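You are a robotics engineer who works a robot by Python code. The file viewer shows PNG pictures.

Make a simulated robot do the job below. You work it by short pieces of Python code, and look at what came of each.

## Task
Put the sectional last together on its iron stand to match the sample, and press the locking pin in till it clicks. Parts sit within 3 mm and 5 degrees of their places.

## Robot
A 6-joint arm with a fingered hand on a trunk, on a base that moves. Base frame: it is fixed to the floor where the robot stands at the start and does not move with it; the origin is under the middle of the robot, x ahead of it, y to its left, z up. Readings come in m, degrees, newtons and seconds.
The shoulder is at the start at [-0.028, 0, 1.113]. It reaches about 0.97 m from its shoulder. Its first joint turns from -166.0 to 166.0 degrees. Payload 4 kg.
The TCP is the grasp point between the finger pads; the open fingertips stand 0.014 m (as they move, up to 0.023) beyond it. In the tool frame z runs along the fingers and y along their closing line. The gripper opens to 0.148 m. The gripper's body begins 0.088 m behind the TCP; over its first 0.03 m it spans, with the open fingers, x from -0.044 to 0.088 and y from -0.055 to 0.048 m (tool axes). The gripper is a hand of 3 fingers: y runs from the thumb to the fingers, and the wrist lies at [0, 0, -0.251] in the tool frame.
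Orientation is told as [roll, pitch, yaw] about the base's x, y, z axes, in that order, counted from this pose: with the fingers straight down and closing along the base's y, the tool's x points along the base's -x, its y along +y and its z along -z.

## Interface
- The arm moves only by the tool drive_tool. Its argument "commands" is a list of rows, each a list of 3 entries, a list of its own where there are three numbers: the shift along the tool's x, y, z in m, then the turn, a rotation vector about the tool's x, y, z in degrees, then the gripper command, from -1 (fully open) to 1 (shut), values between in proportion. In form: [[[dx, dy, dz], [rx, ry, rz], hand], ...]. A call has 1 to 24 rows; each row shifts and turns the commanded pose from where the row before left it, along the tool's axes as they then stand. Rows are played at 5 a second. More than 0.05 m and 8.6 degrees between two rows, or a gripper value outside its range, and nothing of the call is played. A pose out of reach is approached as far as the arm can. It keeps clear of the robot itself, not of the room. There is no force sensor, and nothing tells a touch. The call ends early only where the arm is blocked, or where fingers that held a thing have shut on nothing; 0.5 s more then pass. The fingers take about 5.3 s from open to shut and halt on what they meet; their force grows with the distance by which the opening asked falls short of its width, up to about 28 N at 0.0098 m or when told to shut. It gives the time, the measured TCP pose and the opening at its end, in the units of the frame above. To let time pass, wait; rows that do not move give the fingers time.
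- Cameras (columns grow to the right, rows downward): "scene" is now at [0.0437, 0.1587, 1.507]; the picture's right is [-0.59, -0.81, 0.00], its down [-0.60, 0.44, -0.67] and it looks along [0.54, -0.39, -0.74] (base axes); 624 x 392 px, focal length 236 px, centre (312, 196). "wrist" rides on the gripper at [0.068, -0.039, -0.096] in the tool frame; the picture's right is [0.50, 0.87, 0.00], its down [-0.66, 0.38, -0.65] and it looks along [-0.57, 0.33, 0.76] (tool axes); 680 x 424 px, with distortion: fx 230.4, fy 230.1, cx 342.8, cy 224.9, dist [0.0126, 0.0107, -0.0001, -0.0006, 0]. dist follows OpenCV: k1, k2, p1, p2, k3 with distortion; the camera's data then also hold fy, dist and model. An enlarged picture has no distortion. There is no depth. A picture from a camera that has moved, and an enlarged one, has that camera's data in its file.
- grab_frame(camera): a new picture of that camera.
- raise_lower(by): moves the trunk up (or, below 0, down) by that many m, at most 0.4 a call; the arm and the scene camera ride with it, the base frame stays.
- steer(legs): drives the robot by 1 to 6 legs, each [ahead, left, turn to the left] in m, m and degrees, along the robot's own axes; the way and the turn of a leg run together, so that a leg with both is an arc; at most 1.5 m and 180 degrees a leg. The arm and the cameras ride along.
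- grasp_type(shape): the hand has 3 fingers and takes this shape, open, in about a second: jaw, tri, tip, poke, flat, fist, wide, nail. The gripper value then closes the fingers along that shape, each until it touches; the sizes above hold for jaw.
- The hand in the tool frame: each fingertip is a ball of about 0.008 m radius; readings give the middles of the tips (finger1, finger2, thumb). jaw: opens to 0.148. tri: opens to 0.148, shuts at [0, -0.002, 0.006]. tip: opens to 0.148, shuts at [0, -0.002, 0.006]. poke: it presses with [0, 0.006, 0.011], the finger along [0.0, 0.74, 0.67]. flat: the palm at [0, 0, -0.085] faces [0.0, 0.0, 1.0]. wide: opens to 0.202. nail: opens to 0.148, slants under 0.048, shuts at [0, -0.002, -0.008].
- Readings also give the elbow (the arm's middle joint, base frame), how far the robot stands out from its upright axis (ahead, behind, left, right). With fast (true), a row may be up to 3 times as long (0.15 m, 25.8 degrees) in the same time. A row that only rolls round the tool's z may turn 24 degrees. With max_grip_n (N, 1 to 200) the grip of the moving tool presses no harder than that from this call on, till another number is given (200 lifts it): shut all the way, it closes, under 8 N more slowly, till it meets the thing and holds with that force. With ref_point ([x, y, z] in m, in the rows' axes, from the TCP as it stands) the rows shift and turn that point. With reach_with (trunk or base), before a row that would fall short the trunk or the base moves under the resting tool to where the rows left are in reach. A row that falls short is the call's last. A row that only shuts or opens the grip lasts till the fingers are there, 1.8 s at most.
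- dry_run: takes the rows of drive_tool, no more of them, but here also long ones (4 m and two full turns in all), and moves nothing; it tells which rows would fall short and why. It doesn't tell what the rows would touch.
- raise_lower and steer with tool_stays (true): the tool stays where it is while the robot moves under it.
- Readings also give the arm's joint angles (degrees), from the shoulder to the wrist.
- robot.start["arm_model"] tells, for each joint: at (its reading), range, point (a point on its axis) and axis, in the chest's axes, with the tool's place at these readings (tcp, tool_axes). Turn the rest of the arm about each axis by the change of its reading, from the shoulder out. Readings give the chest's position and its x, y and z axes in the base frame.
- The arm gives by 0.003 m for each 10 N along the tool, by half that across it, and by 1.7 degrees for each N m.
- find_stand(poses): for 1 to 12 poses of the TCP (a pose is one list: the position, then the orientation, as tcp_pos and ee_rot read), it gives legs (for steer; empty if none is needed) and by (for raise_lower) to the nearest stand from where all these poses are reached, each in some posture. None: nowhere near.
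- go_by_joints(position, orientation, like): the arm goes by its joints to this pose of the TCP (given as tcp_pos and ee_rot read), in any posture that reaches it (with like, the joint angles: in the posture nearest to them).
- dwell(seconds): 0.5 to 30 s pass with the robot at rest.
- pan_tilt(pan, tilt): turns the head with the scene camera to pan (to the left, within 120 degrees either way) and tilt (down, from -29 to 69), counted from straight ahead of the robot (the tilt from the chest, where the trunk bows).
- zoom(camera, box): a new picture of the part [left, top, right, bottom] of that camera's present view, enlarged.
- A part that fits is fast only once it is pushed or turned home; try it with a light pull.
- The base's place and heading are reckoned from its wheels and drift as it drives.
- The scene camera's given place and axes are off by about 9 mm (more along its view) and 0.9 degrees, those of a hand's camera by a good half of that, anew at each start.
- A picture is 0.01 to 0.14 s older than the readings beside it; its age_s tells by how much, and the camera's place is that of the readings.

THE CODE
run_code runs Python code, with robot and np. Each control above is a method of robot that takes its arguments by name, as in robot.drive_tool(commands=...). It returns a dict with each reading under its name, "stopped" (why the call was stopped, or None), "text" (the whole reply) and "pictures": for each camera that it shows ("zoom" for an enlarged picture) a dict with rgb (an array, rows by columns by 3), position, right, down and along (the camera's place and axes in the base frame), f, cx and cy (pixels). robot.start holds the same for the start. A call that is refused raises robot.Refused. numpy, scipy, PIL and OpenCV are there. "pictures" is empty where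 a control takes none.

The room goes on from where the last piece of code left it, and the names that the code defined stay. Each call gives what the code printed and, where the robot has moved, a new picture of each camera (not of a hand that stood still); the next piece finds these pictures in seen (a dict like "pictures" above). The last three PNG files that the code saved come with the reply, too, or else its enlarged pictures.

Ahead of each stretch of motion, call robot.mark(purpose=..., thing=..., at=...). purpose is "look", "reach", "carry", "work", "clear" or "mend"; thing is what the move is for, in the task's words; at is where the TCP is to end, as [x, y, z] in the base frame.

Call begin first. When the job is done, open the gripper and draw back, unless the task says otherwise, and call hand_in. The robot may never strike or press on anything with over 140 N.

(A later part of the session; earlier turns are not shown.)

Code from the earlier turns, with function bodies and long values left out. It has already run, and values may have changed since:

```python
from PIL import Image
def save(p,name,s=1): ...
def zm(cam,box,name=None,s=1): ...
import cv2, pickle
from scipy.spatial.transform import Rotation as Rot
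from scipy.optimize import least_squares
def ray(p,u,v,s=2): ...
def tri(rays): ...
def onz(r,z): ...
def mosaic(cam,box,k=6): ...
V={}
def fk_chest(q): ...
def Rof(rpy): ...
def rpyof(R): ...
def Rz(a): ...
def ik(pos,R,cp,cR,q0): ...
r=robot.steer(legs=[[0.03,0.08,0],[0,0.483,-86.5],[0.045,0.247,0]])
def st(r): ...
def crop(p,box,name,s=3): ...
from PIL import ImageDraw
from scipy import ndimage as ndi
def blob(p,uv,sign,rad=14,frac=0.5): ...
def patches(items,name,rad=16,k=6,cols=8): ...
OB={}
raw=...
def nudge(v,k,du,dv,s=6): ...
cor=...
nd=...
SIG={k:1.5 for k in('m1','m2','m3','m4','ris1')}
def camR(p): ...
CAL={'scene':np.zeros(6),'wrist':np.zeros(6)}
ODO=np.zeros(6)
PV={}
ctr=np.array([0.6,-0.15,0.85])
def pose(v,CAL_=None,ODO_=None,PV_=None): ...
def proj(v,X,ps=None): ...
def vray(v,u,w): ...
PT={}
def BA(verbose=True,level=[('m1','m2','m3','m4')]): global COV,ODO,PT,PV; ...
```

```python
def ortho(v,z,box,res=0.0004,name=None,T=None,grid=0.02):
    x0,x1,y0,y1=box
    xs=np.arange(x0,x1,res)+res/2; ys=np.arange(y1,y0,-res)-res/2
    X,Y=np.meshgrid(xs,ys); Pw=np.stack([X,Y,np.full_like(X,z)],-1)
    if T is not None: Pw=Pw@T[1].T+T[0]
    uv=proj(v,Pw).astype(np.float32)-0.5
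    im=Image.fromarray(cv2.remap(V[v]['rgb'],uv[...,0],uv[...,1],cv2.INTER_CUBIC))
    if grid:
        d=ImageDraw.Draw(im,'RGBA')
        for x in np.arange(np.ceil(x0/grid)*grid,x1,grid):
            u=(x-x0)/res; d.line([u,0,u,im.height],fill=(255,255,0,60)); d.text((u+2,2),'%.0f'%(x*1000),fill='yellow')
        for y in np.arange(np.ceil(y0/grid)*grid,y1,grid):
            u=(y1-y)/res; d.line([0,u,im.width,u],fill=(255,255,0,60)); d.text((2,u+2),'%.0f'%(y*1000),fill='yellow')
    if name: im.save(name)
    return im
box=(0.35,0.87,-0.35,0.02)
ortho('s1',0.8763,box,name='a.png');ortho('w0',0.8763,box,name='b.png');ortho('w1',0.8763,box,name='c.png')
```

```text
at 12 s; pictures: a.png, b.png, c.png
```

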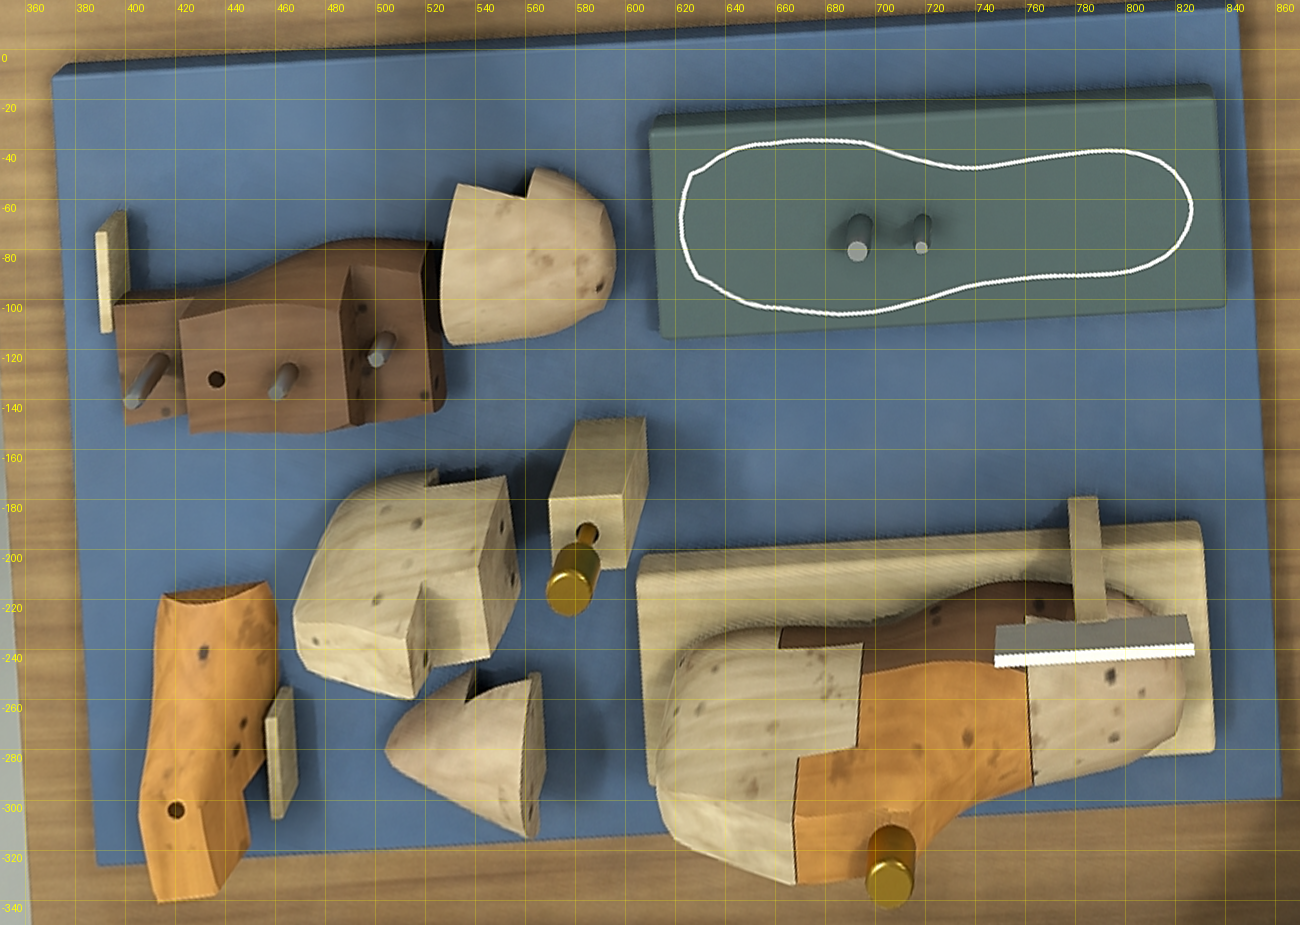

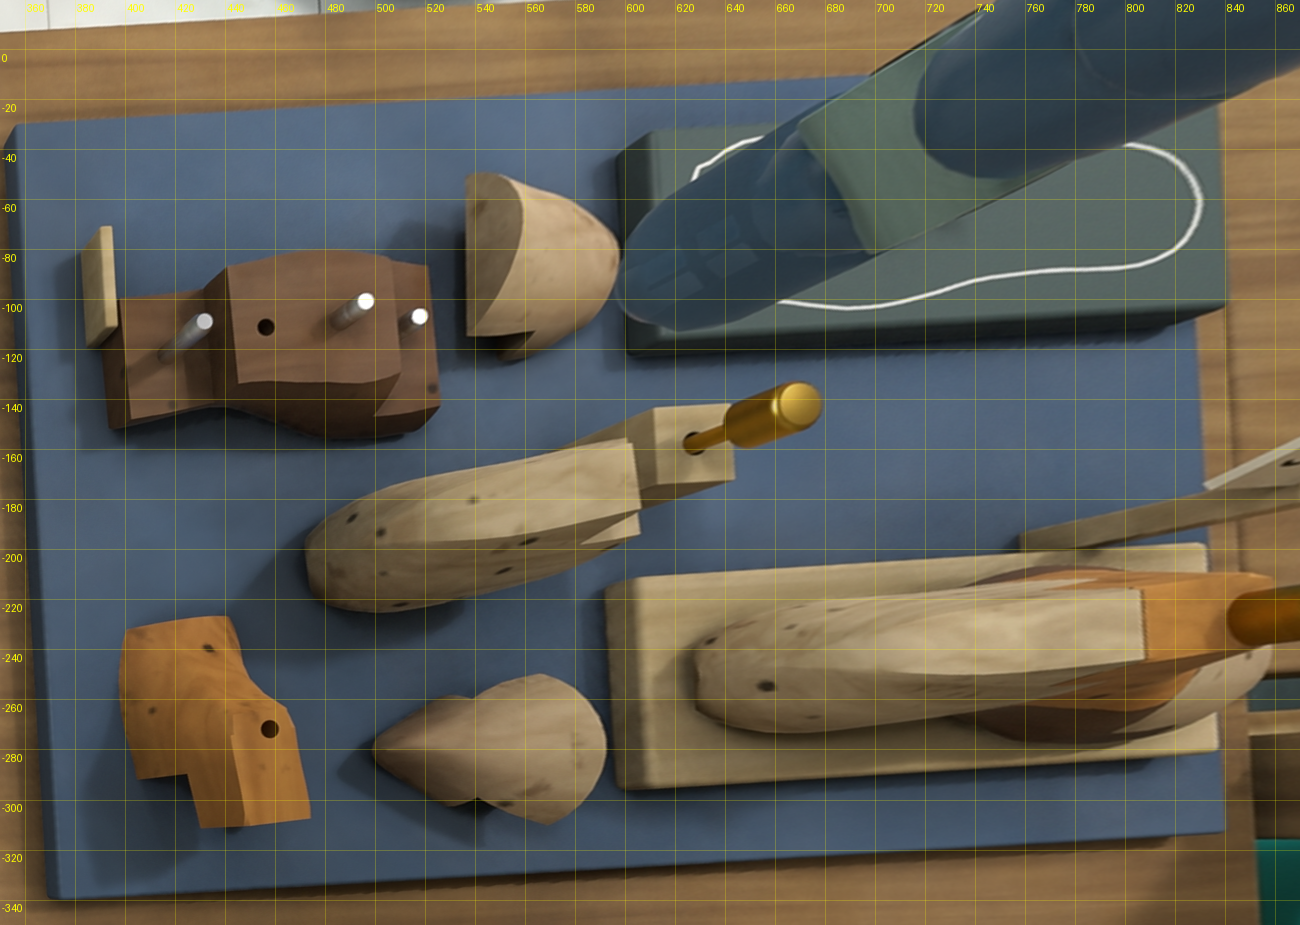

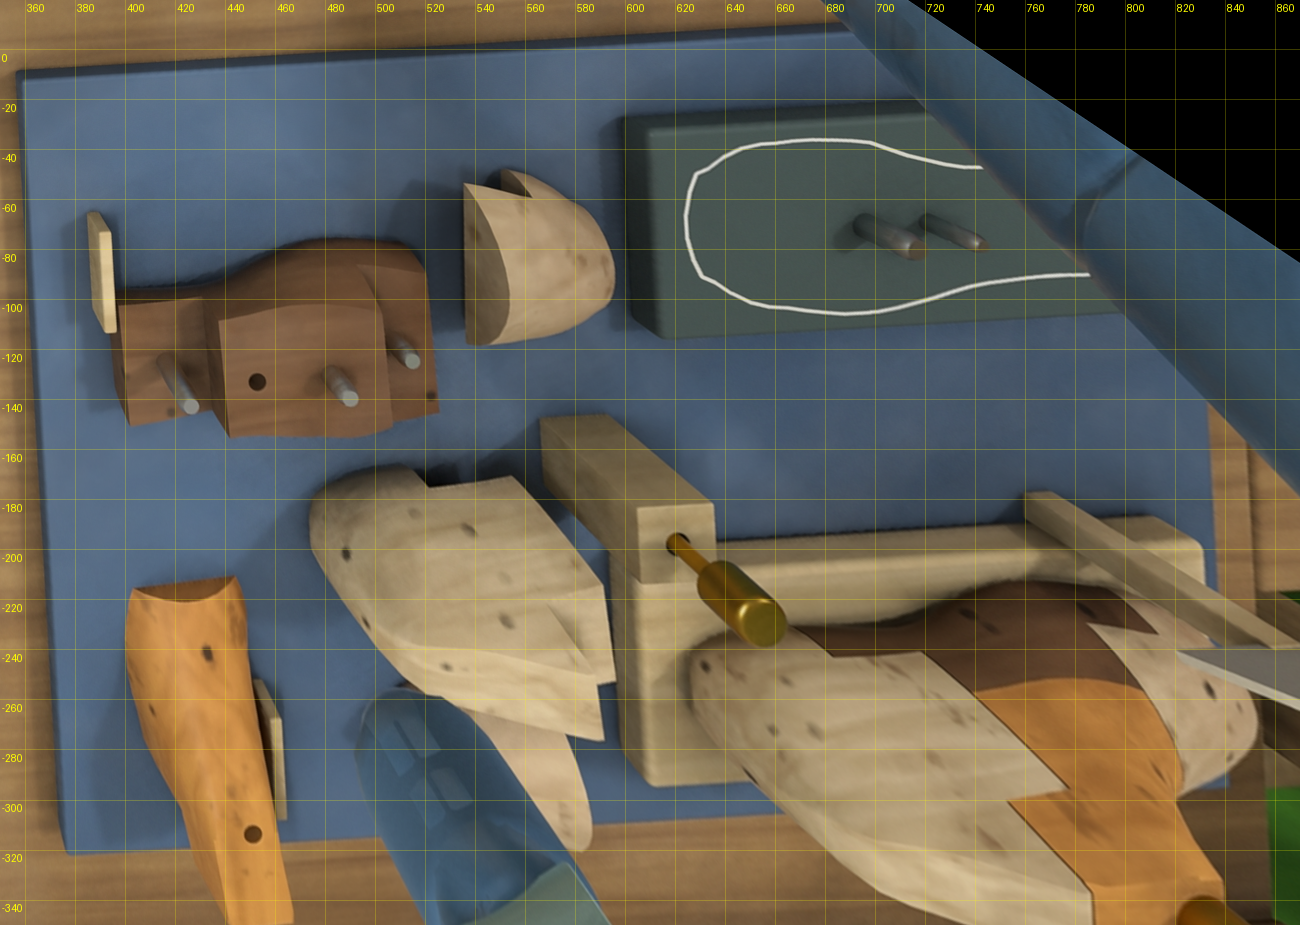

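```python
def gof(op): return float(np.clip(1-2*op/0.1481,-1,1))
G=-1.0; LOG=[]
def cur(): return np.array(r['tcp_pos']),Rof(r['ee_rot'])
def rows_from(p0,R0_,seq):
    rows=[];p,R=p0,R0_
    for q,Q,g in seq:
        rows.append([[float(a) for a in R.T@(q-p)],[float(a) for a in np.degrees(Rot.from_matrix(R.T@Q).as_rotvec())],float(g)]);p,R=q,Q
    return rows
def ease(n):
    w=np.minimum(np.minimum(np.arange(1,n+1),np.arange(n,0,-1))/2.5,1.0); return np.cumsum(w)/w.sum()
def line(p0,Ra,p1,Rb,g,step=0.03,astep=8.0):
    rv=Rot.from_matrix(Rb@Ra.T).as_rotvec(); d=np.linalg.norm(p1-p0); a=np.degrees(np.linalg.norm(rv)); n=1
    while True:
        s=ease(n); m=np.diff(np.r_[0,s]).max()
        if m*d<=step and m*a<=astep: break
        n+=1
    return [(p0+(p1-p0)*u,Rot.from_rotvec(rv*u).as_matrix()@Ra,g) for u in s]
def brief(r):
    print('t',r['clock'],'tcp',r['tcp_pos'],r['ee_rot'],'open',r['opening'],'stopped',r['stopped'],'\n tips',r['fingertips'],'radii',np.round(np.hypot(*np.array(r['fingertips'])[:,:2].T)*1e3,1),'\n q',r['joint angles'],'chest',r['chest position'],{k:v for k,v in r.items() if k not in robot.start})
def play(rows,**kw):
    global r,G
    for i in range(0,len(rows),24):
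        r=robot.drive_tool(commands=rows[i:i+24],**kw); G=rows[min(i+23,len(rows)-1)][2]; LOG.append(st(r))
        if r['stopped']: break
    brief(r); return r
def go(pos,rpy,g=None,step=0.03,**kw):
    p0,Ra=cur(); return play(rows_from(p0,Ra,line(p0,Ra,np.array(pos,float),Rof(rpy),G if g is None else g,step)),**kw)
def wshot(n,box=(60,0,620,400),k=4):
    V[n]=mosaic('wrist',list(box),k=k); V[n]['st']=st(r); return V[n]
def sshot(n,box=(215,110,405,270),k=6):
    V[n]=mosaic('scene',list(box),k=k); V[n]['st']=st(r); return V[n]
robot.mark(purpose='reach',thing='dark middle piece of the last',at=[0.486,-0.123,0.888])
go([0.42,-0.055,1.03],[0,0,-57],gof(0.092))
wshot('w2'); save(V['w2'],'a.png',0.75)
```

```text
t 14.6 tcp [0.4225, -0.0546, 1.0301] [0.0, -0.2, -57.0] open 0.092 stopped None 
 tips [[0.0454, 0.0262, 0.006], [-0.045, 0.0271, 0.006], [-0.0001, -0.0548, 0.0061]] radii [52.4 52.5 54.8] 
 q [22.6, 12.2, 0.0, 106.0, 4.0, 54.0, -145.3] chest [0.5705, 0.4172, 1.1176] {"joints allow a turn about the tool's z of": [310.0, -20.0]}
at 15 s; pictures: scene, wrist, a.png
```

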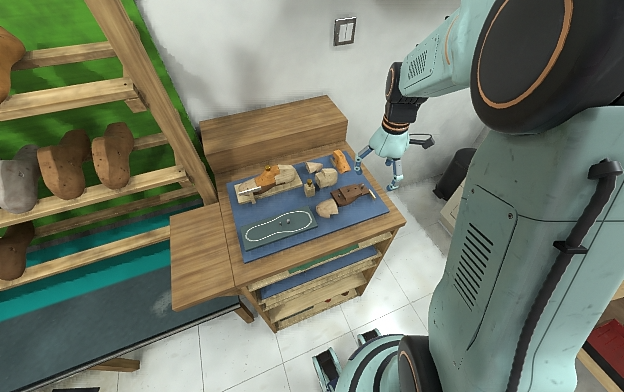

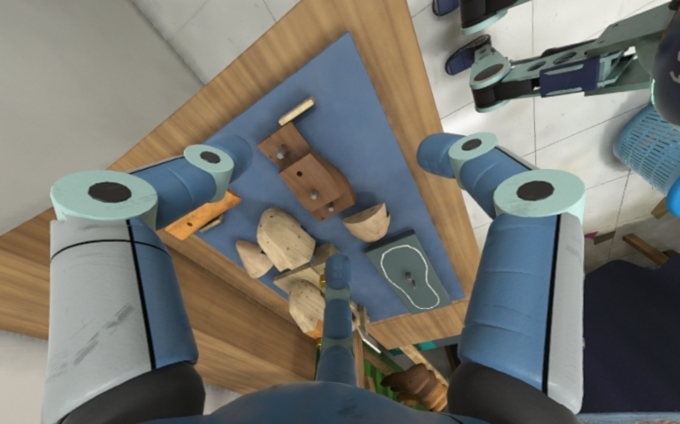

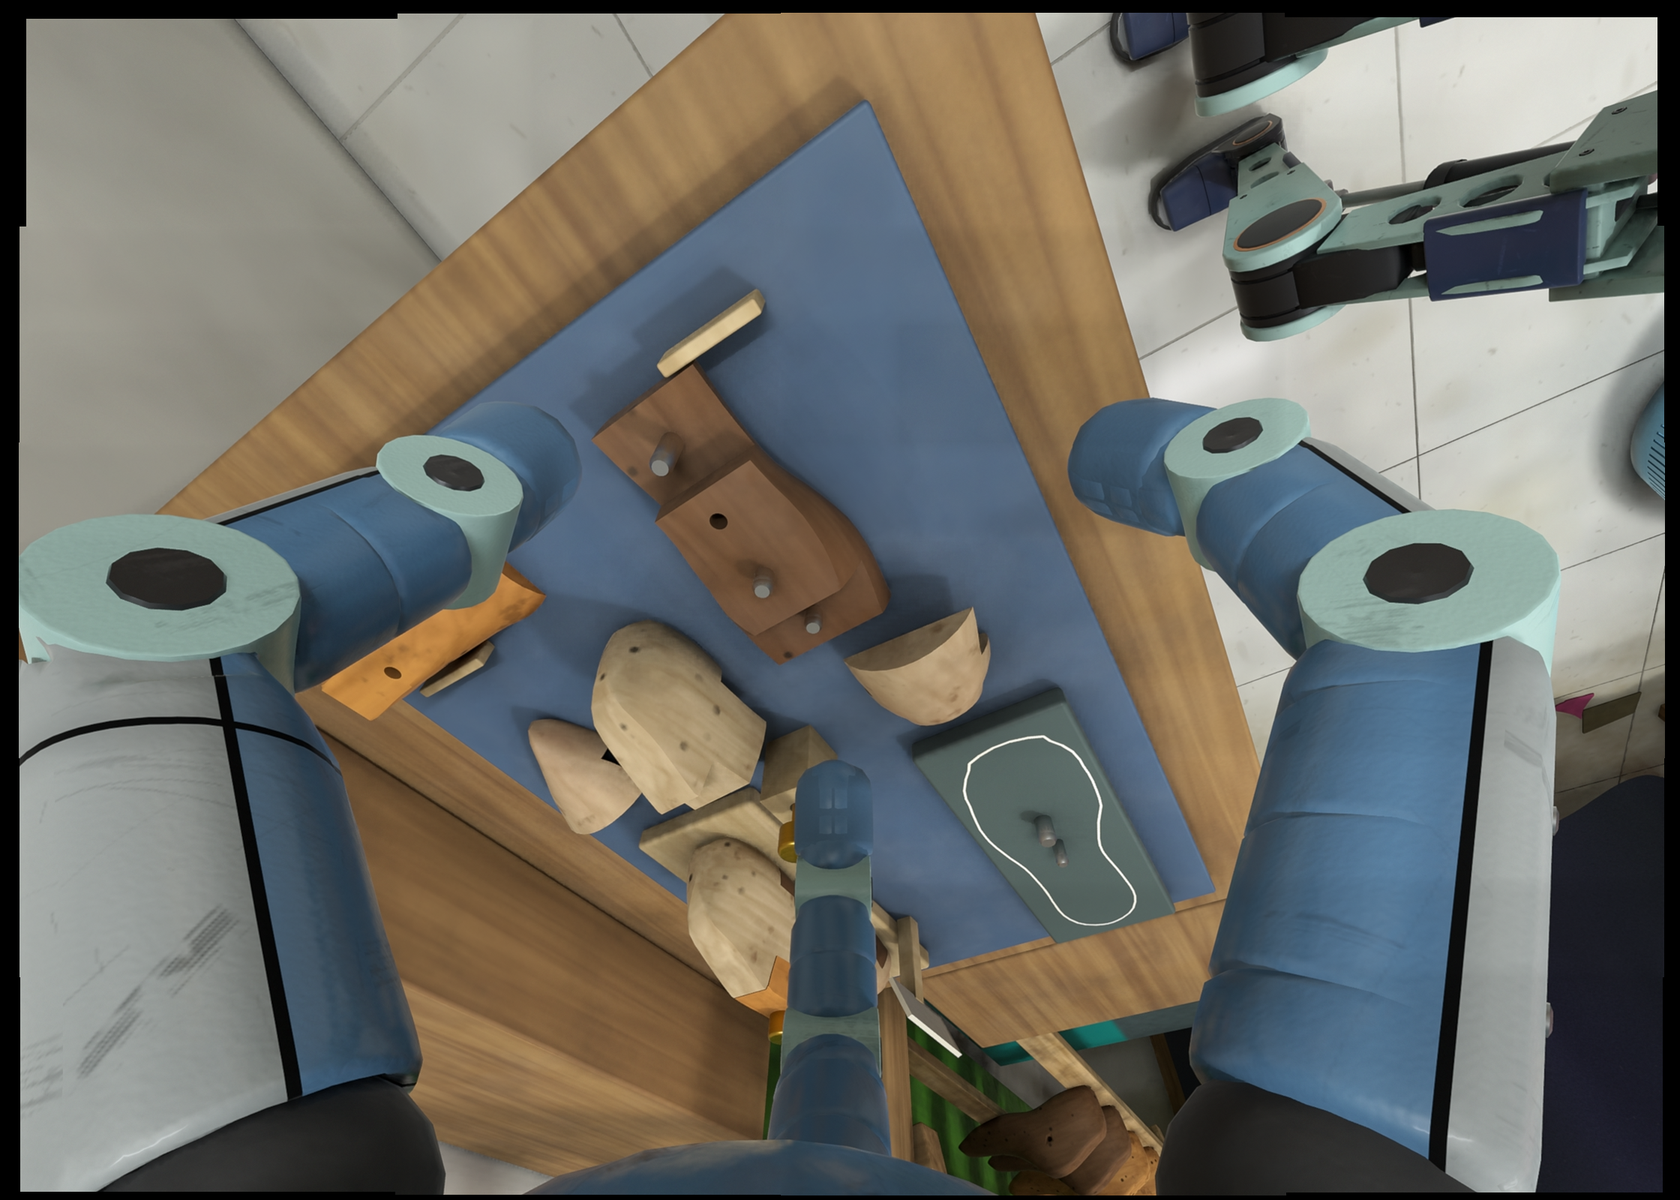

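```python
BR=('dh','dm','dt','pegB','pegS')
def corner(p,uv,win=4):
    g=cv2.cvtColor(p['rgb'],cv2.COLOR_RGB2LAB).astype(np.float32)
    u,v=uv
    for it in range(8):
        l,t=int(u)-win*3,int(v)-win*3; a=g[t:t+6*win+1,l:l+6*win+1]*np.array([1,2,2],np.float32)
        a=cv2.GaussianBlur(a,(0,0),0.8); gy,gx=np.gradient(a,axis=(0,1))
        X,Y=np.meshgrid(l+.5+np.arange(a.shape[1]),t+.5+np.arange(a.shape[0])); d2=(X-u)**2+(Y-v)**2
        w=np.exp(-d2/(2*(1.5*win)**2))*(1-np.exp(-d2/(2*2.0**2)))
        xx,xy,yy=[(m.sum(-1)*w) for m in(gx*gx,gx*gy,gy*gy)]
        u,v=np.linalg.solve([[xx.sum(),xy.sum()],[xy.sum(),yy.sum()]],[(xx*X+xy*Y).sum(),(xy*X+yy*Y).sum()])
    return (float(u),float(v))
def track(v,blobs=(),corners=(),rad=20,off=(0,0),name='a.png',prad=20,pk=5,src=None):
    OB.setdefault(v,{}); src=src or PT
    for k in blobs: OB[v][k]=blob(V[v],proj(v,src[k])+off,1 if k.rstrip('0123456789_') in BR else -1,rad=rad)
    for k in corners: OB[v][k]=corner(V[v],proj(v,src[k])+off)
    print({k:np.round(np.array(OB[v][k])-proj(v,src[k]),1).tolist() for k in list(blobs)+list(corners)})
    patches([(v+' '+k,V[v],OB[v][k]) for k in list(blobs)+list(corners)],name,rad=prad,k=pk)
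print(proj('w2',PT['hole'])*0.75,proj('w2',PT['kha'])*0.75)
off=np.array([718,521])/0.75-proj('w2',PT['hole'])
track('w2',['hole','dh','dm','dt','kdf','orhole','kha','khb','khc','ksa'],['cP','cM','rM','oT2','tP','tM','m1','m3'],off=off)
sshot('s2',(215,110,440,270)); print(V['s2']['position'],V['s1']['position'],r['chest axes'])
track('s2',['hole','dh','dm','dt','kdf','orhole','kor1','khb','khc','pegB','pegS'],['cP','cM','rM','oT1','oT2','tP','m1','m2','m3','m4'],name='b.png',rad=16)
save(V['s2'],'c.png')
```

```text
[722.294  519.0314] [638.089  647.3016]
{'hole': [-4.9, 3.1], 'dh': [-5.5, 2.9], 'dm': [-4.3, 3.3], 'dt': [-3.8, 3.4], 'kdf': [-3.7, 3.0], 'orhole': [-6.8, 3.8], 'kha': [-4.9, 3.2], 'khb': [-4.4, 4.2], 'khc': [-4.0, 3.6], 'ksa': [-3.2, 3.2], 'cP': [-4.0, 3.0], 'cM': [-5.4, 3.3], 'rM': [-5.9, 2.2], 'oT2': [-5.6, 3.5], 'tP': [-2.1, 4.0], 'tM': [-3.4, 2.6], 'm1': [-4.7, 0.3], 'm3': [-2.5, 6.5]}
[0.7551 0.3165 1.5011] [0.7543 0.3169 1.5011] [[0.041, -0.9888, -0.1432], [0.9991, 0.0414, 0.0], [0.0059, -0.1431, 0.9897]]
{'hole': [0.2, -0.0], 'dh': [0.2, 0.5], 'dm': [0.3, 1.3], 'dt': [0.2, 0.1], 'kdf': [0.2, -0.1], 'orhole': [0.4, -0.1], 'kor1': [0.3, -0.0], 'khb': [0.2, -0.2], 'khc': [0.3, -0.4], 'pegB': [0.3, -0.2], 'pegS': [0.6, -0.1], 'cP': [-5.0, 15.5], 'cM': [0.9, 1.4], 'rM': [1.3, 1.2], 'oT1': [0.5, -1.2], 'oT2': [-0.3, -0.5], 'tP': [0.4, -0.1], 'm1': [0.6, -0.1], 'm2': [-0.5, -0.3], 'm3': [1.4, 5.4], 'm4': [0.6, -0.2]}
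at 15 s; pictures: a.png, b.png, c.png
```

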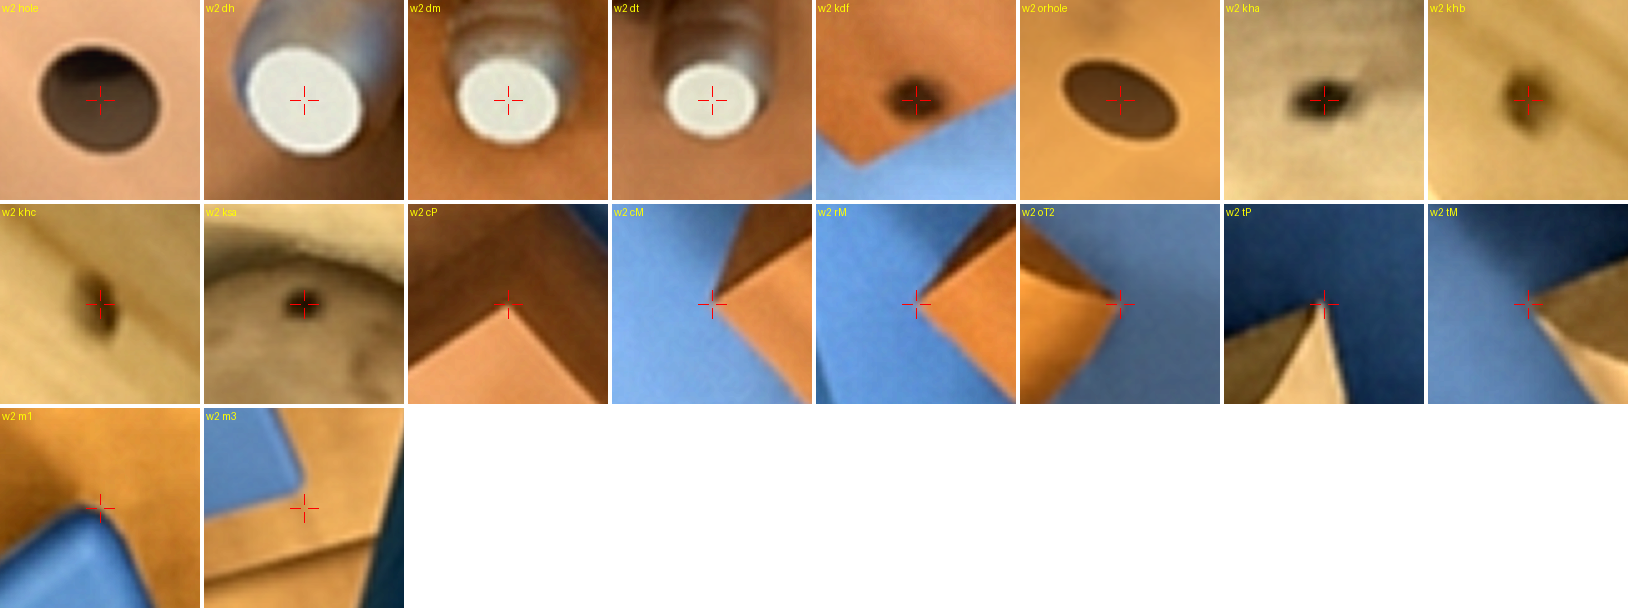

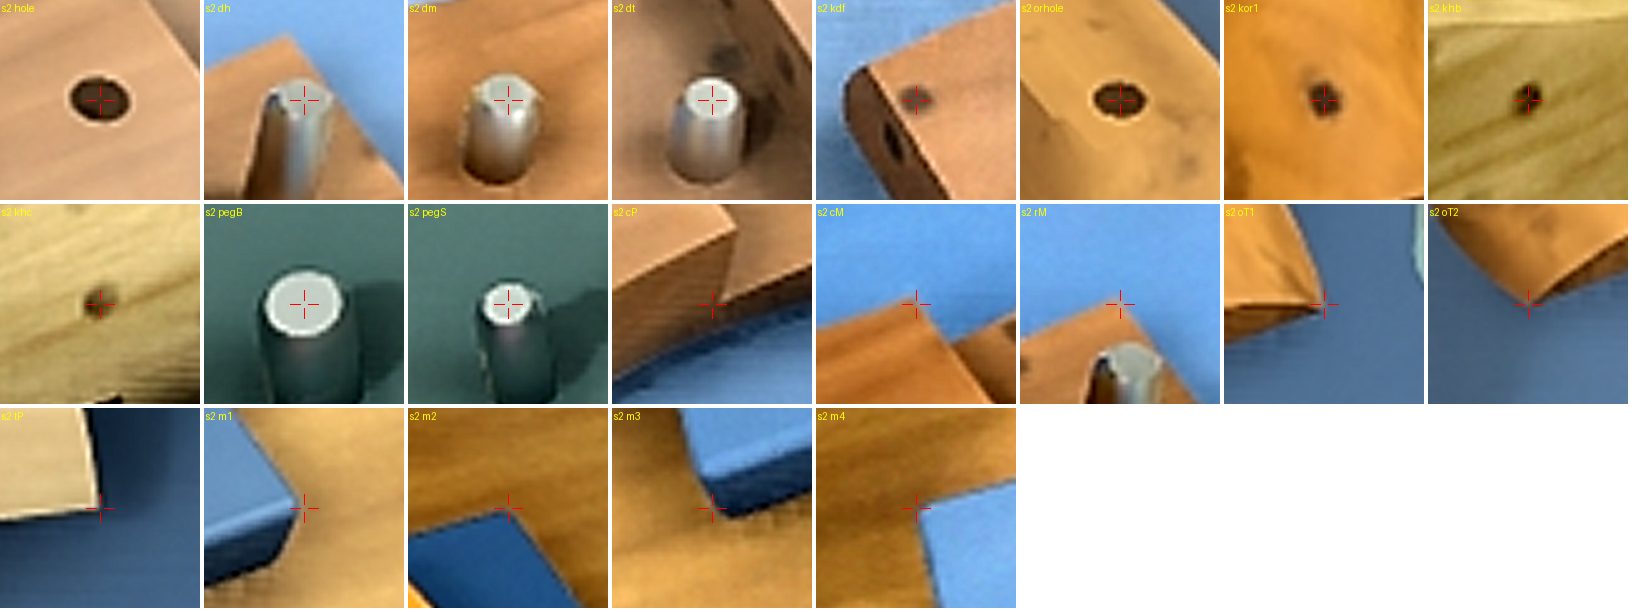

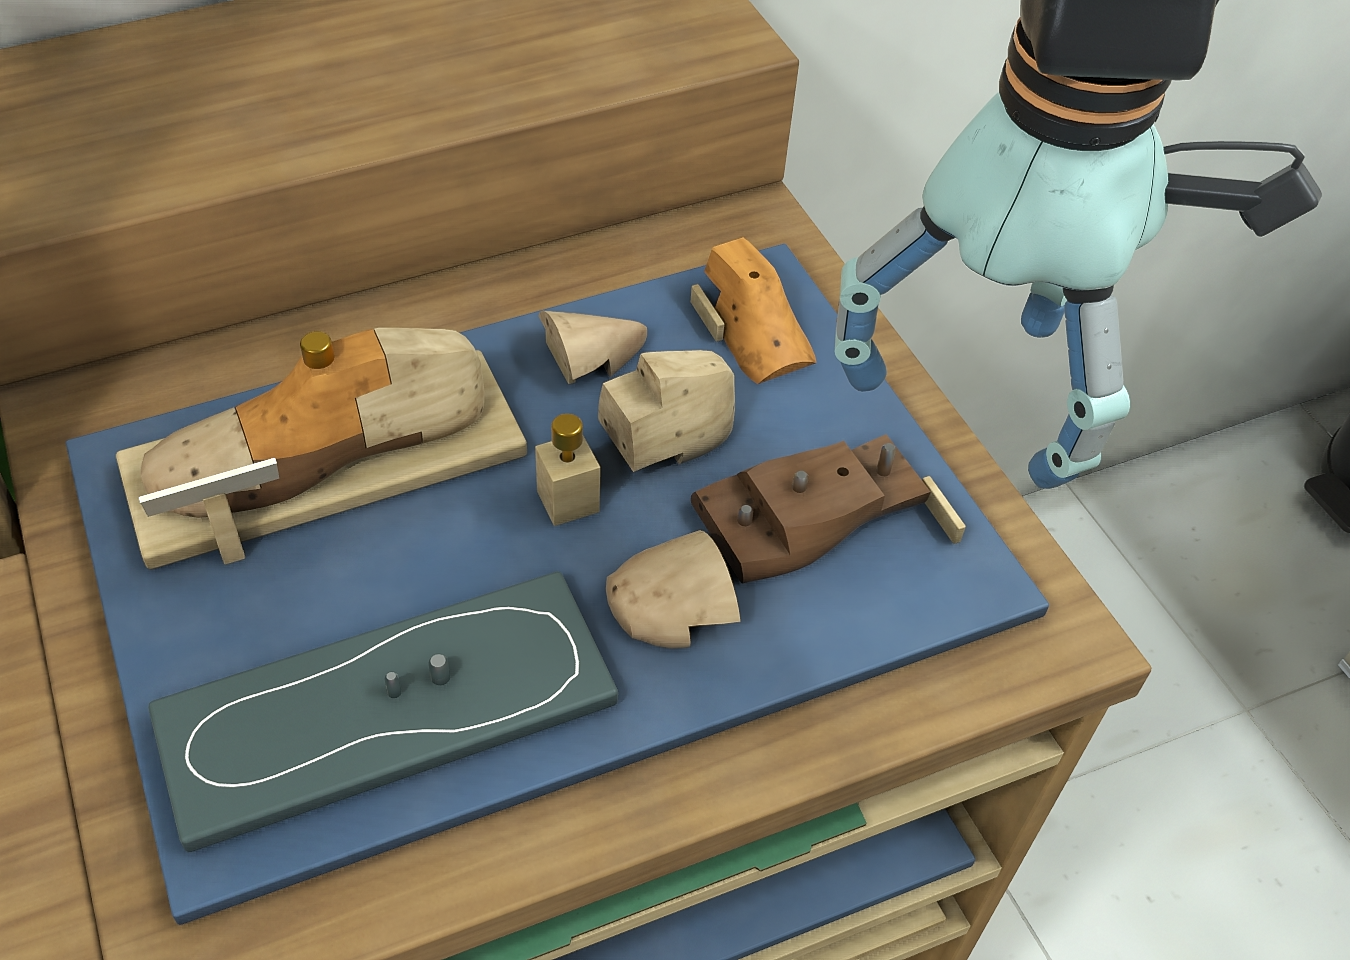

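```python
del OB['s2']; nudge('w2','m3',0,-16,5); nudge('w2','m1',-6,0,5)
BA()
def toolpose(v):
    p=V[v]; s=p['st']; return np.array(s['tcp_pos']),Rof(s['ee_rot'])
def overlay(v,name,pts=(),spheres=(),lines=(),box=None,s=1.0):
    p=V[v]; box=box or (0,0,p['rgb'].shape[1],p['rgb'].shape[0]); l,t,rr,b=box
    im=Image.fromarray(p['rgb']).crop(box).resize((int((rr-l)*s),int((b-t)*s)),Image.BICUBIC); d=ImageDraw.Draw(im)
    f=lambda X:(proj(v,X)-np.array([l,t]))*s
    for X in pts:
        u,w=f(X); d.line([u-5,w,u+5,w],fill='red'); d.line([u,w-5,u,w+5],fill='red')
    for X,rad in spheres:
        o,_=pose(v); n=X-o; D=np.linalg.norm(n); n=n/D; a=np.cross(n,[0.3,0.1,1]); a/=np.linalg.norm(a); c=np.cross(n,a); th=np.linspace(0,2*np.pi,60)[:,None]
        d.line([tuple(q) for q in f(X+rad/np.sqrt(1-(rad/D)**2)*(np.cos(th)*a+np.sin(th)*c))],fill='yellow')
    for L in lines: d.line([tuple(q) for q in f(np.array(L))],fill='lime')
    im.save(name); return im
def tips(v):
    t,R=toolpose(v); return np.array(V[v]['st']['fingertips'])@R.T+t
overlay('w2','a.png',spheres=[(x,0.008) for x in tips('w2')],box=(400,400,1900,1300),s=1)
overlay('s2','b.png',spheres=[(x,0.008) for x in tips('s2')],box=(800,180,1200,520),s=3)
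# finger joints from hub discs
def hub(v,uv,az,h):
    t,R=toolpose(v); o,d=vray(v,*uv); o=R.T@(o-t); d=R.T@d
    e=np.array([np.cos(np.radians(az)),np.sin(np.radians(az)),0]); n=np.array([-e[1],e[0],0]); h=h*np.sign(o@n)
    X=o+d*(h-o@n)/(d@n); return np.round([X@e*1e3,X[2]*1e3],1)
for h in (0.009,0.010,0.011):
    print(h,'f2 s',hub('s2',(860,298),150,h),hub('s2',(852,352),150,h),'f1 s',hub('s2',(1080,409),30,h),hub('s2',(1057,460),30,h),'f1 w',hub('w2',(1418/.75,573/.75),30,h),hub('w2',(1231/.75,436/.75),30,h),'th w',hub('w2',(167/.75,579/.75),-90,h),hub('w2',(453/.75,473/.75),-90,h))
    print('  open f2 s',hub('s1',(1466,303),150,h),hub('s1',(1405,355),150,h),'f1 w',hub('w0',(1338/.6,317/.6),30,h),hub('w0',(1275/.6,128/.6),30,h),'th',hub('w0',(102/.6,324/.6),-90,h),hub('w0',(171/.6,132/.6),-90,h))
```

```text
scene mm [10.5703  1.61   -3.408 ] deg [ 0.4397 -0.2047 -0.0976] sd [1.6896 2.6491 3.5309] [0.0918 0.1892 0.2138]
wrist mm [3.7458 3.3813 5.7121] deg [-0.1017 -0.0428  0.2916] sd [2.0248 2.5951 3.2813] [0.0747 0.182  0.2093]
odo [-0.0116 -0.0049  0.0002] [ 0.0004 -0.0002 -0.2477] cost 52.77332849156193 154
s0 rms 0.50 {'oT2': 1.5} [-0.04  0.08 -0.03] [0.02 0.01 0.02]
w0 rms 0.62 {'hTP': 1.3} [ 0.04 -0.08  0.12] [ 0.01 -0.01 -0.02]
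s1 rms 0.75 {'hTP': 3.2} [-0.09 -0.05  0.03] [-0.01  0.02 -0.01]
w1 rms 0.64 {'hTP': 2.4} [ 0.07 -0.02  0.1 ] [-0.01  0.02 -0.01]
w2 rms 0.35 {} [ 0.02  0.07 -0.22] [0.02 0.   0.02]
cM [ 0.4368 -0.139   0.8963] [2.  2.4 4.2]
cP [ 0.4324 -0.095   0.8963] [1.9 2.1 4.2]
dh [ 0.4184 -0.1207  0.9043] [2.  2.3 4.1]
dm [ 0.4748 -0.1152  0.9074] [1.9 2.2 4.1]
dt [ 0.5075 -0.1121  0.8937] [1.8 2.1 4.2]
hTM [ 0.538  -0.2029  0.9374] [2.1 2.6 4.1]
hTP [ 0.5339 -0.1819  0.9387] [2.1 2.5 4.1]
hole [ 0.447  -0.1179  0.8964] [1.9 2.2 4.2]
kdf [ 0.5224 -0.1338  0.8833] [1.9 2.2 4.2]
kha [ 0.4839 -0.1878  0.8912] [2.1 2.5 4.2]
khb [ 0.5188 -0.1803  0.9221] [2.1 2.5 4.1]
khc [ 0.5251 -0.1714  0.8983] [2.  2.4 4.2]
kor1 [ 0.4352 -0.2356  0.8827] [2.4 2.8 4.2]
kor2 [ 0.4141 -0.2598  0.881 ] [2.5 3.  4.2]
ksa [ 0.6245 -0.2341  0.8886] [2.3 2.7 4.2]
m1 [ 0.3661 -0.0168  0.8674] [1.9 2.  4.2]
m2 [ 0.3842 -0.3349  0.8678] [2.9 3.4 4.3]
m3 [0.8443 0.0111 0.8676] [2.2 2.  4.3]
m4 [ 0.8633 -0.3073  0.8678] [3.2 3.3 4.3]
oT1 [ 0.4115 -0.2246  0.8684] [2.4 2.8 4.2]
oT2 [ 0.4532 -0.2191  0.8688] [2.3 2.7 4.2]
orhole [ 0.4383 -0.2708  0.9095] [2.5 3.  4.1]
pegB [ 0.694  -0.0676  0.8978] [1.8 1.9 4.2]
pegS [ 0.7187 -0.0662  0.8978] [1.8 1.9 4.2]
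rM [ 0.4045 -0.146   0.8831] [2.1 2.4 4.2]
ris1 [ 0.3534 -0.4088  0.8579] [3.3 4.1 4.4]
tM [ 0.5361 -0.1129  0.8837] [1.8 2.1 4.2]
tP [ 0.5354 -0.0503  0.8831] [1.6 1.8 4.2]
0.009 f2 s [ 66.8 -44.5] [ 65.3 -11.4] f1 s [ 65.  -43.5] [ 63.8 -10. ] f1 w [ 65.1 -43.8] [ 62.9 -10.9] th w [ 67.5 -45.8] [ 57.6 -14.8]
  open f2 s [ 68.6 -44.5] [ 80.1 -12.6] f1 w [ 79.2 -36.1] [91.8 -0.5] th [ 76.4 -32.8] [90.9  4.5]
0.01 f2 s [ 66.9 -45.4] [ 65.4 -12.3] f1 s [ 65.8 -44.7] [ 64.7 -11.4] f1 w [ 64.6 -44.8] [ 62.4 -12.5] th w [ 66.9 -46.7] [ 57.2 -16.2]
  open f2 s [ 68.5 -45.2] [ 79.9 -13.3] f1 w [ 78.7 -37. ] [91.1 -2. ] th [ 75.8 -33.7] [90.1  3.1]
0.011 f2 s [ 67.  -46.3] [ 65.5 -13.3] f1 s [ 66.7 -46. ] [ 65.6 -12.8] f1 w [ 64.1 -45.7] [ 62.  -14.1] th w [ 66.3 -47.6] [ 56.8 -17.6]
  open f2 s [ 68.4 -45.9] [ 79.8 -14.1] f1 w [ 78.2 -38. ] [90.4 -3.6] th [ 75.2 -34.6] [89.3  1.6]
at 15 s; pictures: a.png, b.png
```

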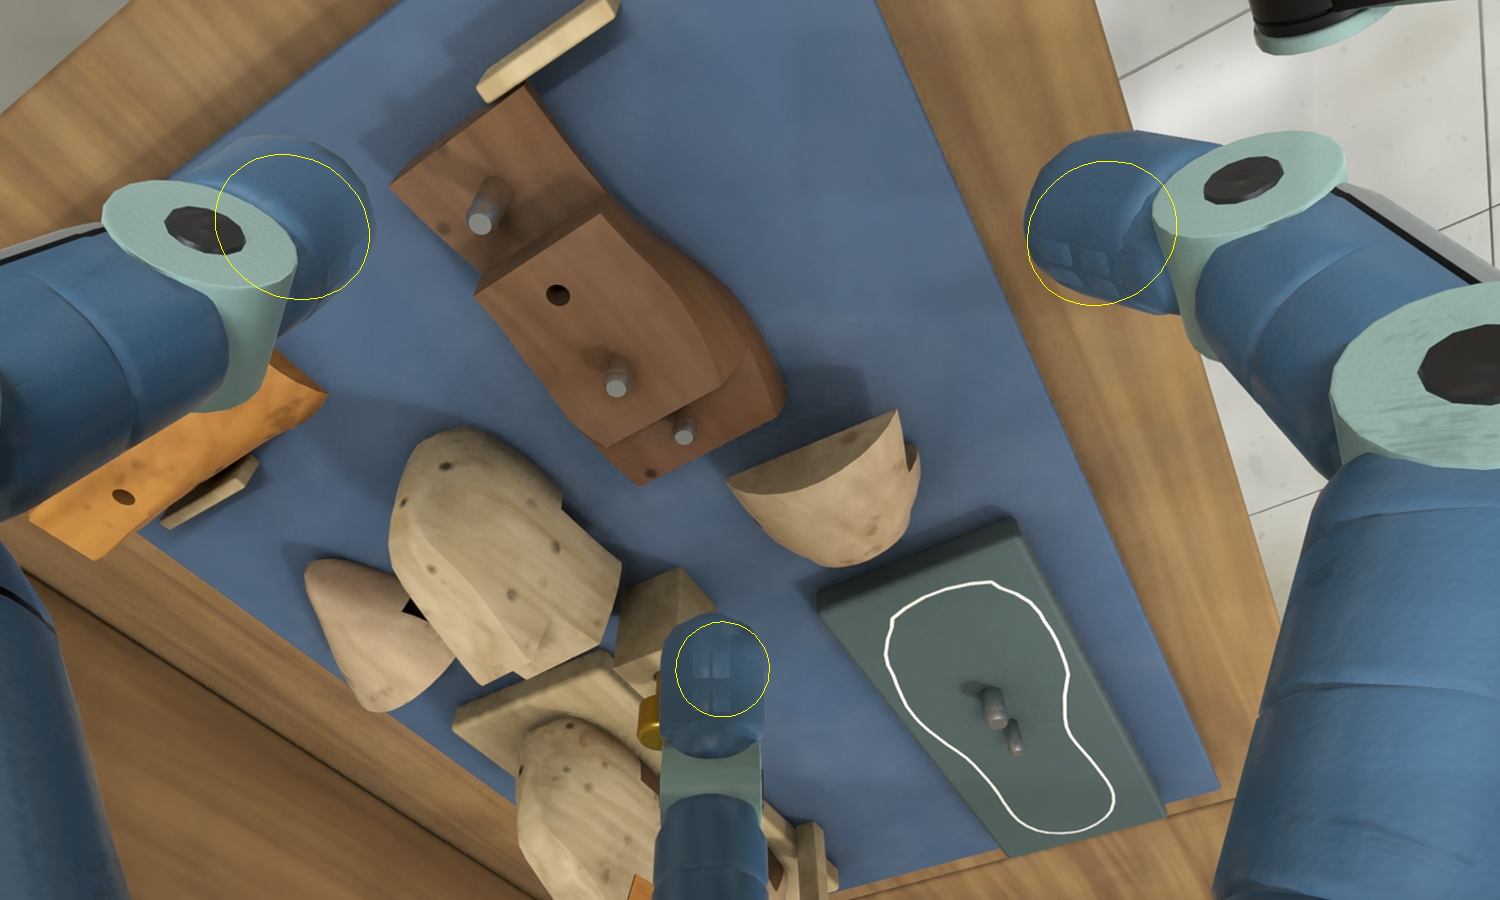

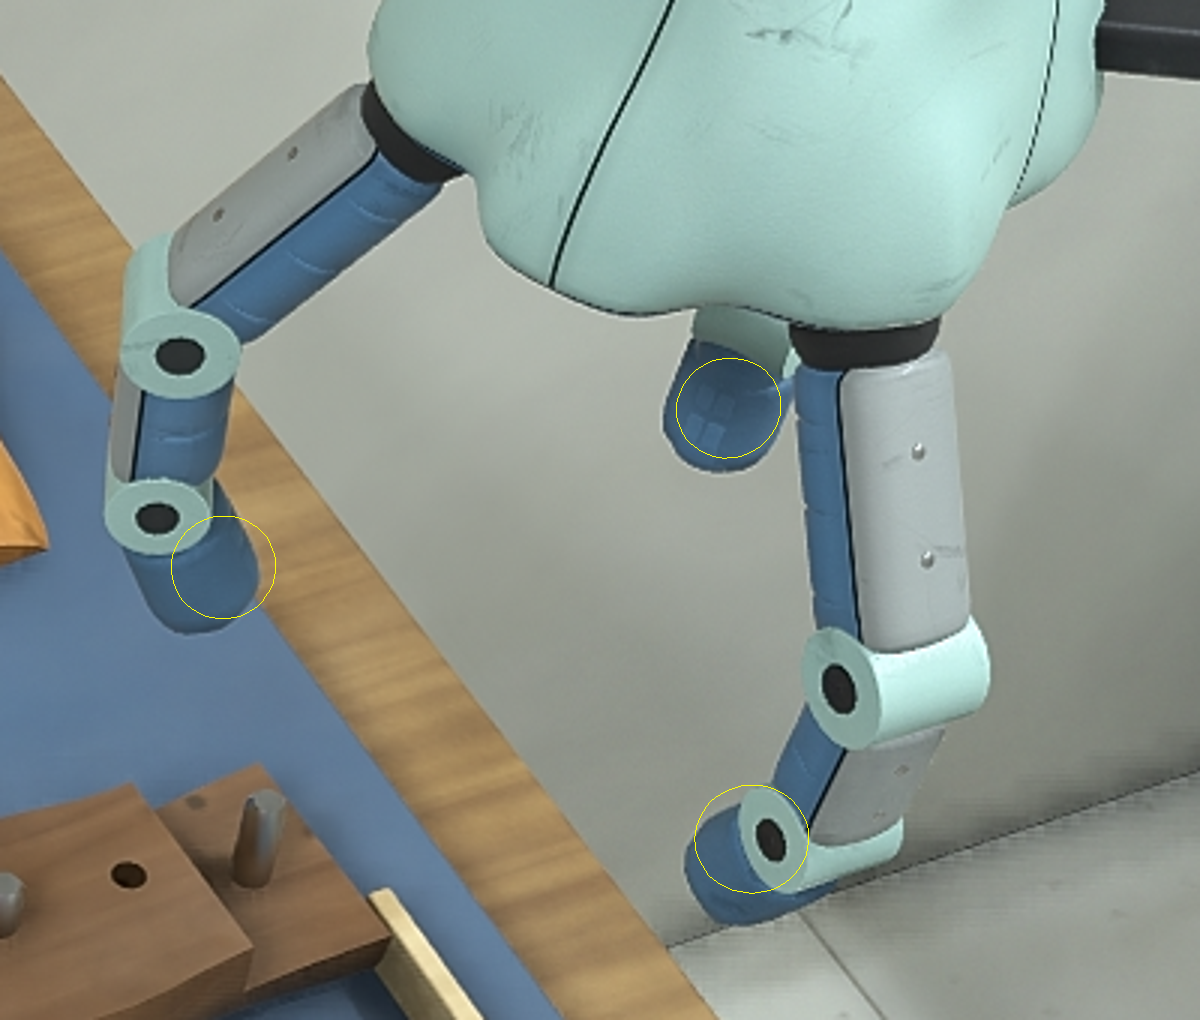

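```python
go([0.487,-0.121,0.945],[0,0,-40])
wshot('w3'); save(V['w3'],'c.png',0.75)
track('w3',['hole','dh','dm','dt','kdf','khc'],['cP','cM','rM','tP','tM'],rad=30,prad=28,pk=3)
```

```text
t 16.3 tcp [0.4874, -0.1207, 0.9437] [-0.1, 0.0, -40.0] open 0.092 stopped None 
 tips [[0.0466, 0.0273, 0.0058], [-0.0471, 0.0274, 0.0053], [-0.0001, -0.0548, 0.0061]] radii [54.  54.5 54.8] 
 q [12.3, 25.3, 0.0, 100.1, 2.4, 46.5, -151.6] chest [0.5705, 0.4173, 1.1176] {"joints allow a turn about the tool's z of": [320.0, -20.0]}
{'hole': [-1.8, 3.2], 'dh': [0.0, 0.0], 'dm': [-1.9, 1.1], 'dt': [-1.6, 0.8], 'kdf': [-1.0, 0.3], 'khc': [-0.0, -0.5], 'cP': [-2.1, 4.8], 'cM': [-1.5, 3.9], 'rM': [0.7, 5.7], 'tP': [-2.9, 0.7], 'tM': [-2.8, -2.2]}
at 16 s; pictures: scene, wrist, c.png, a.png
```

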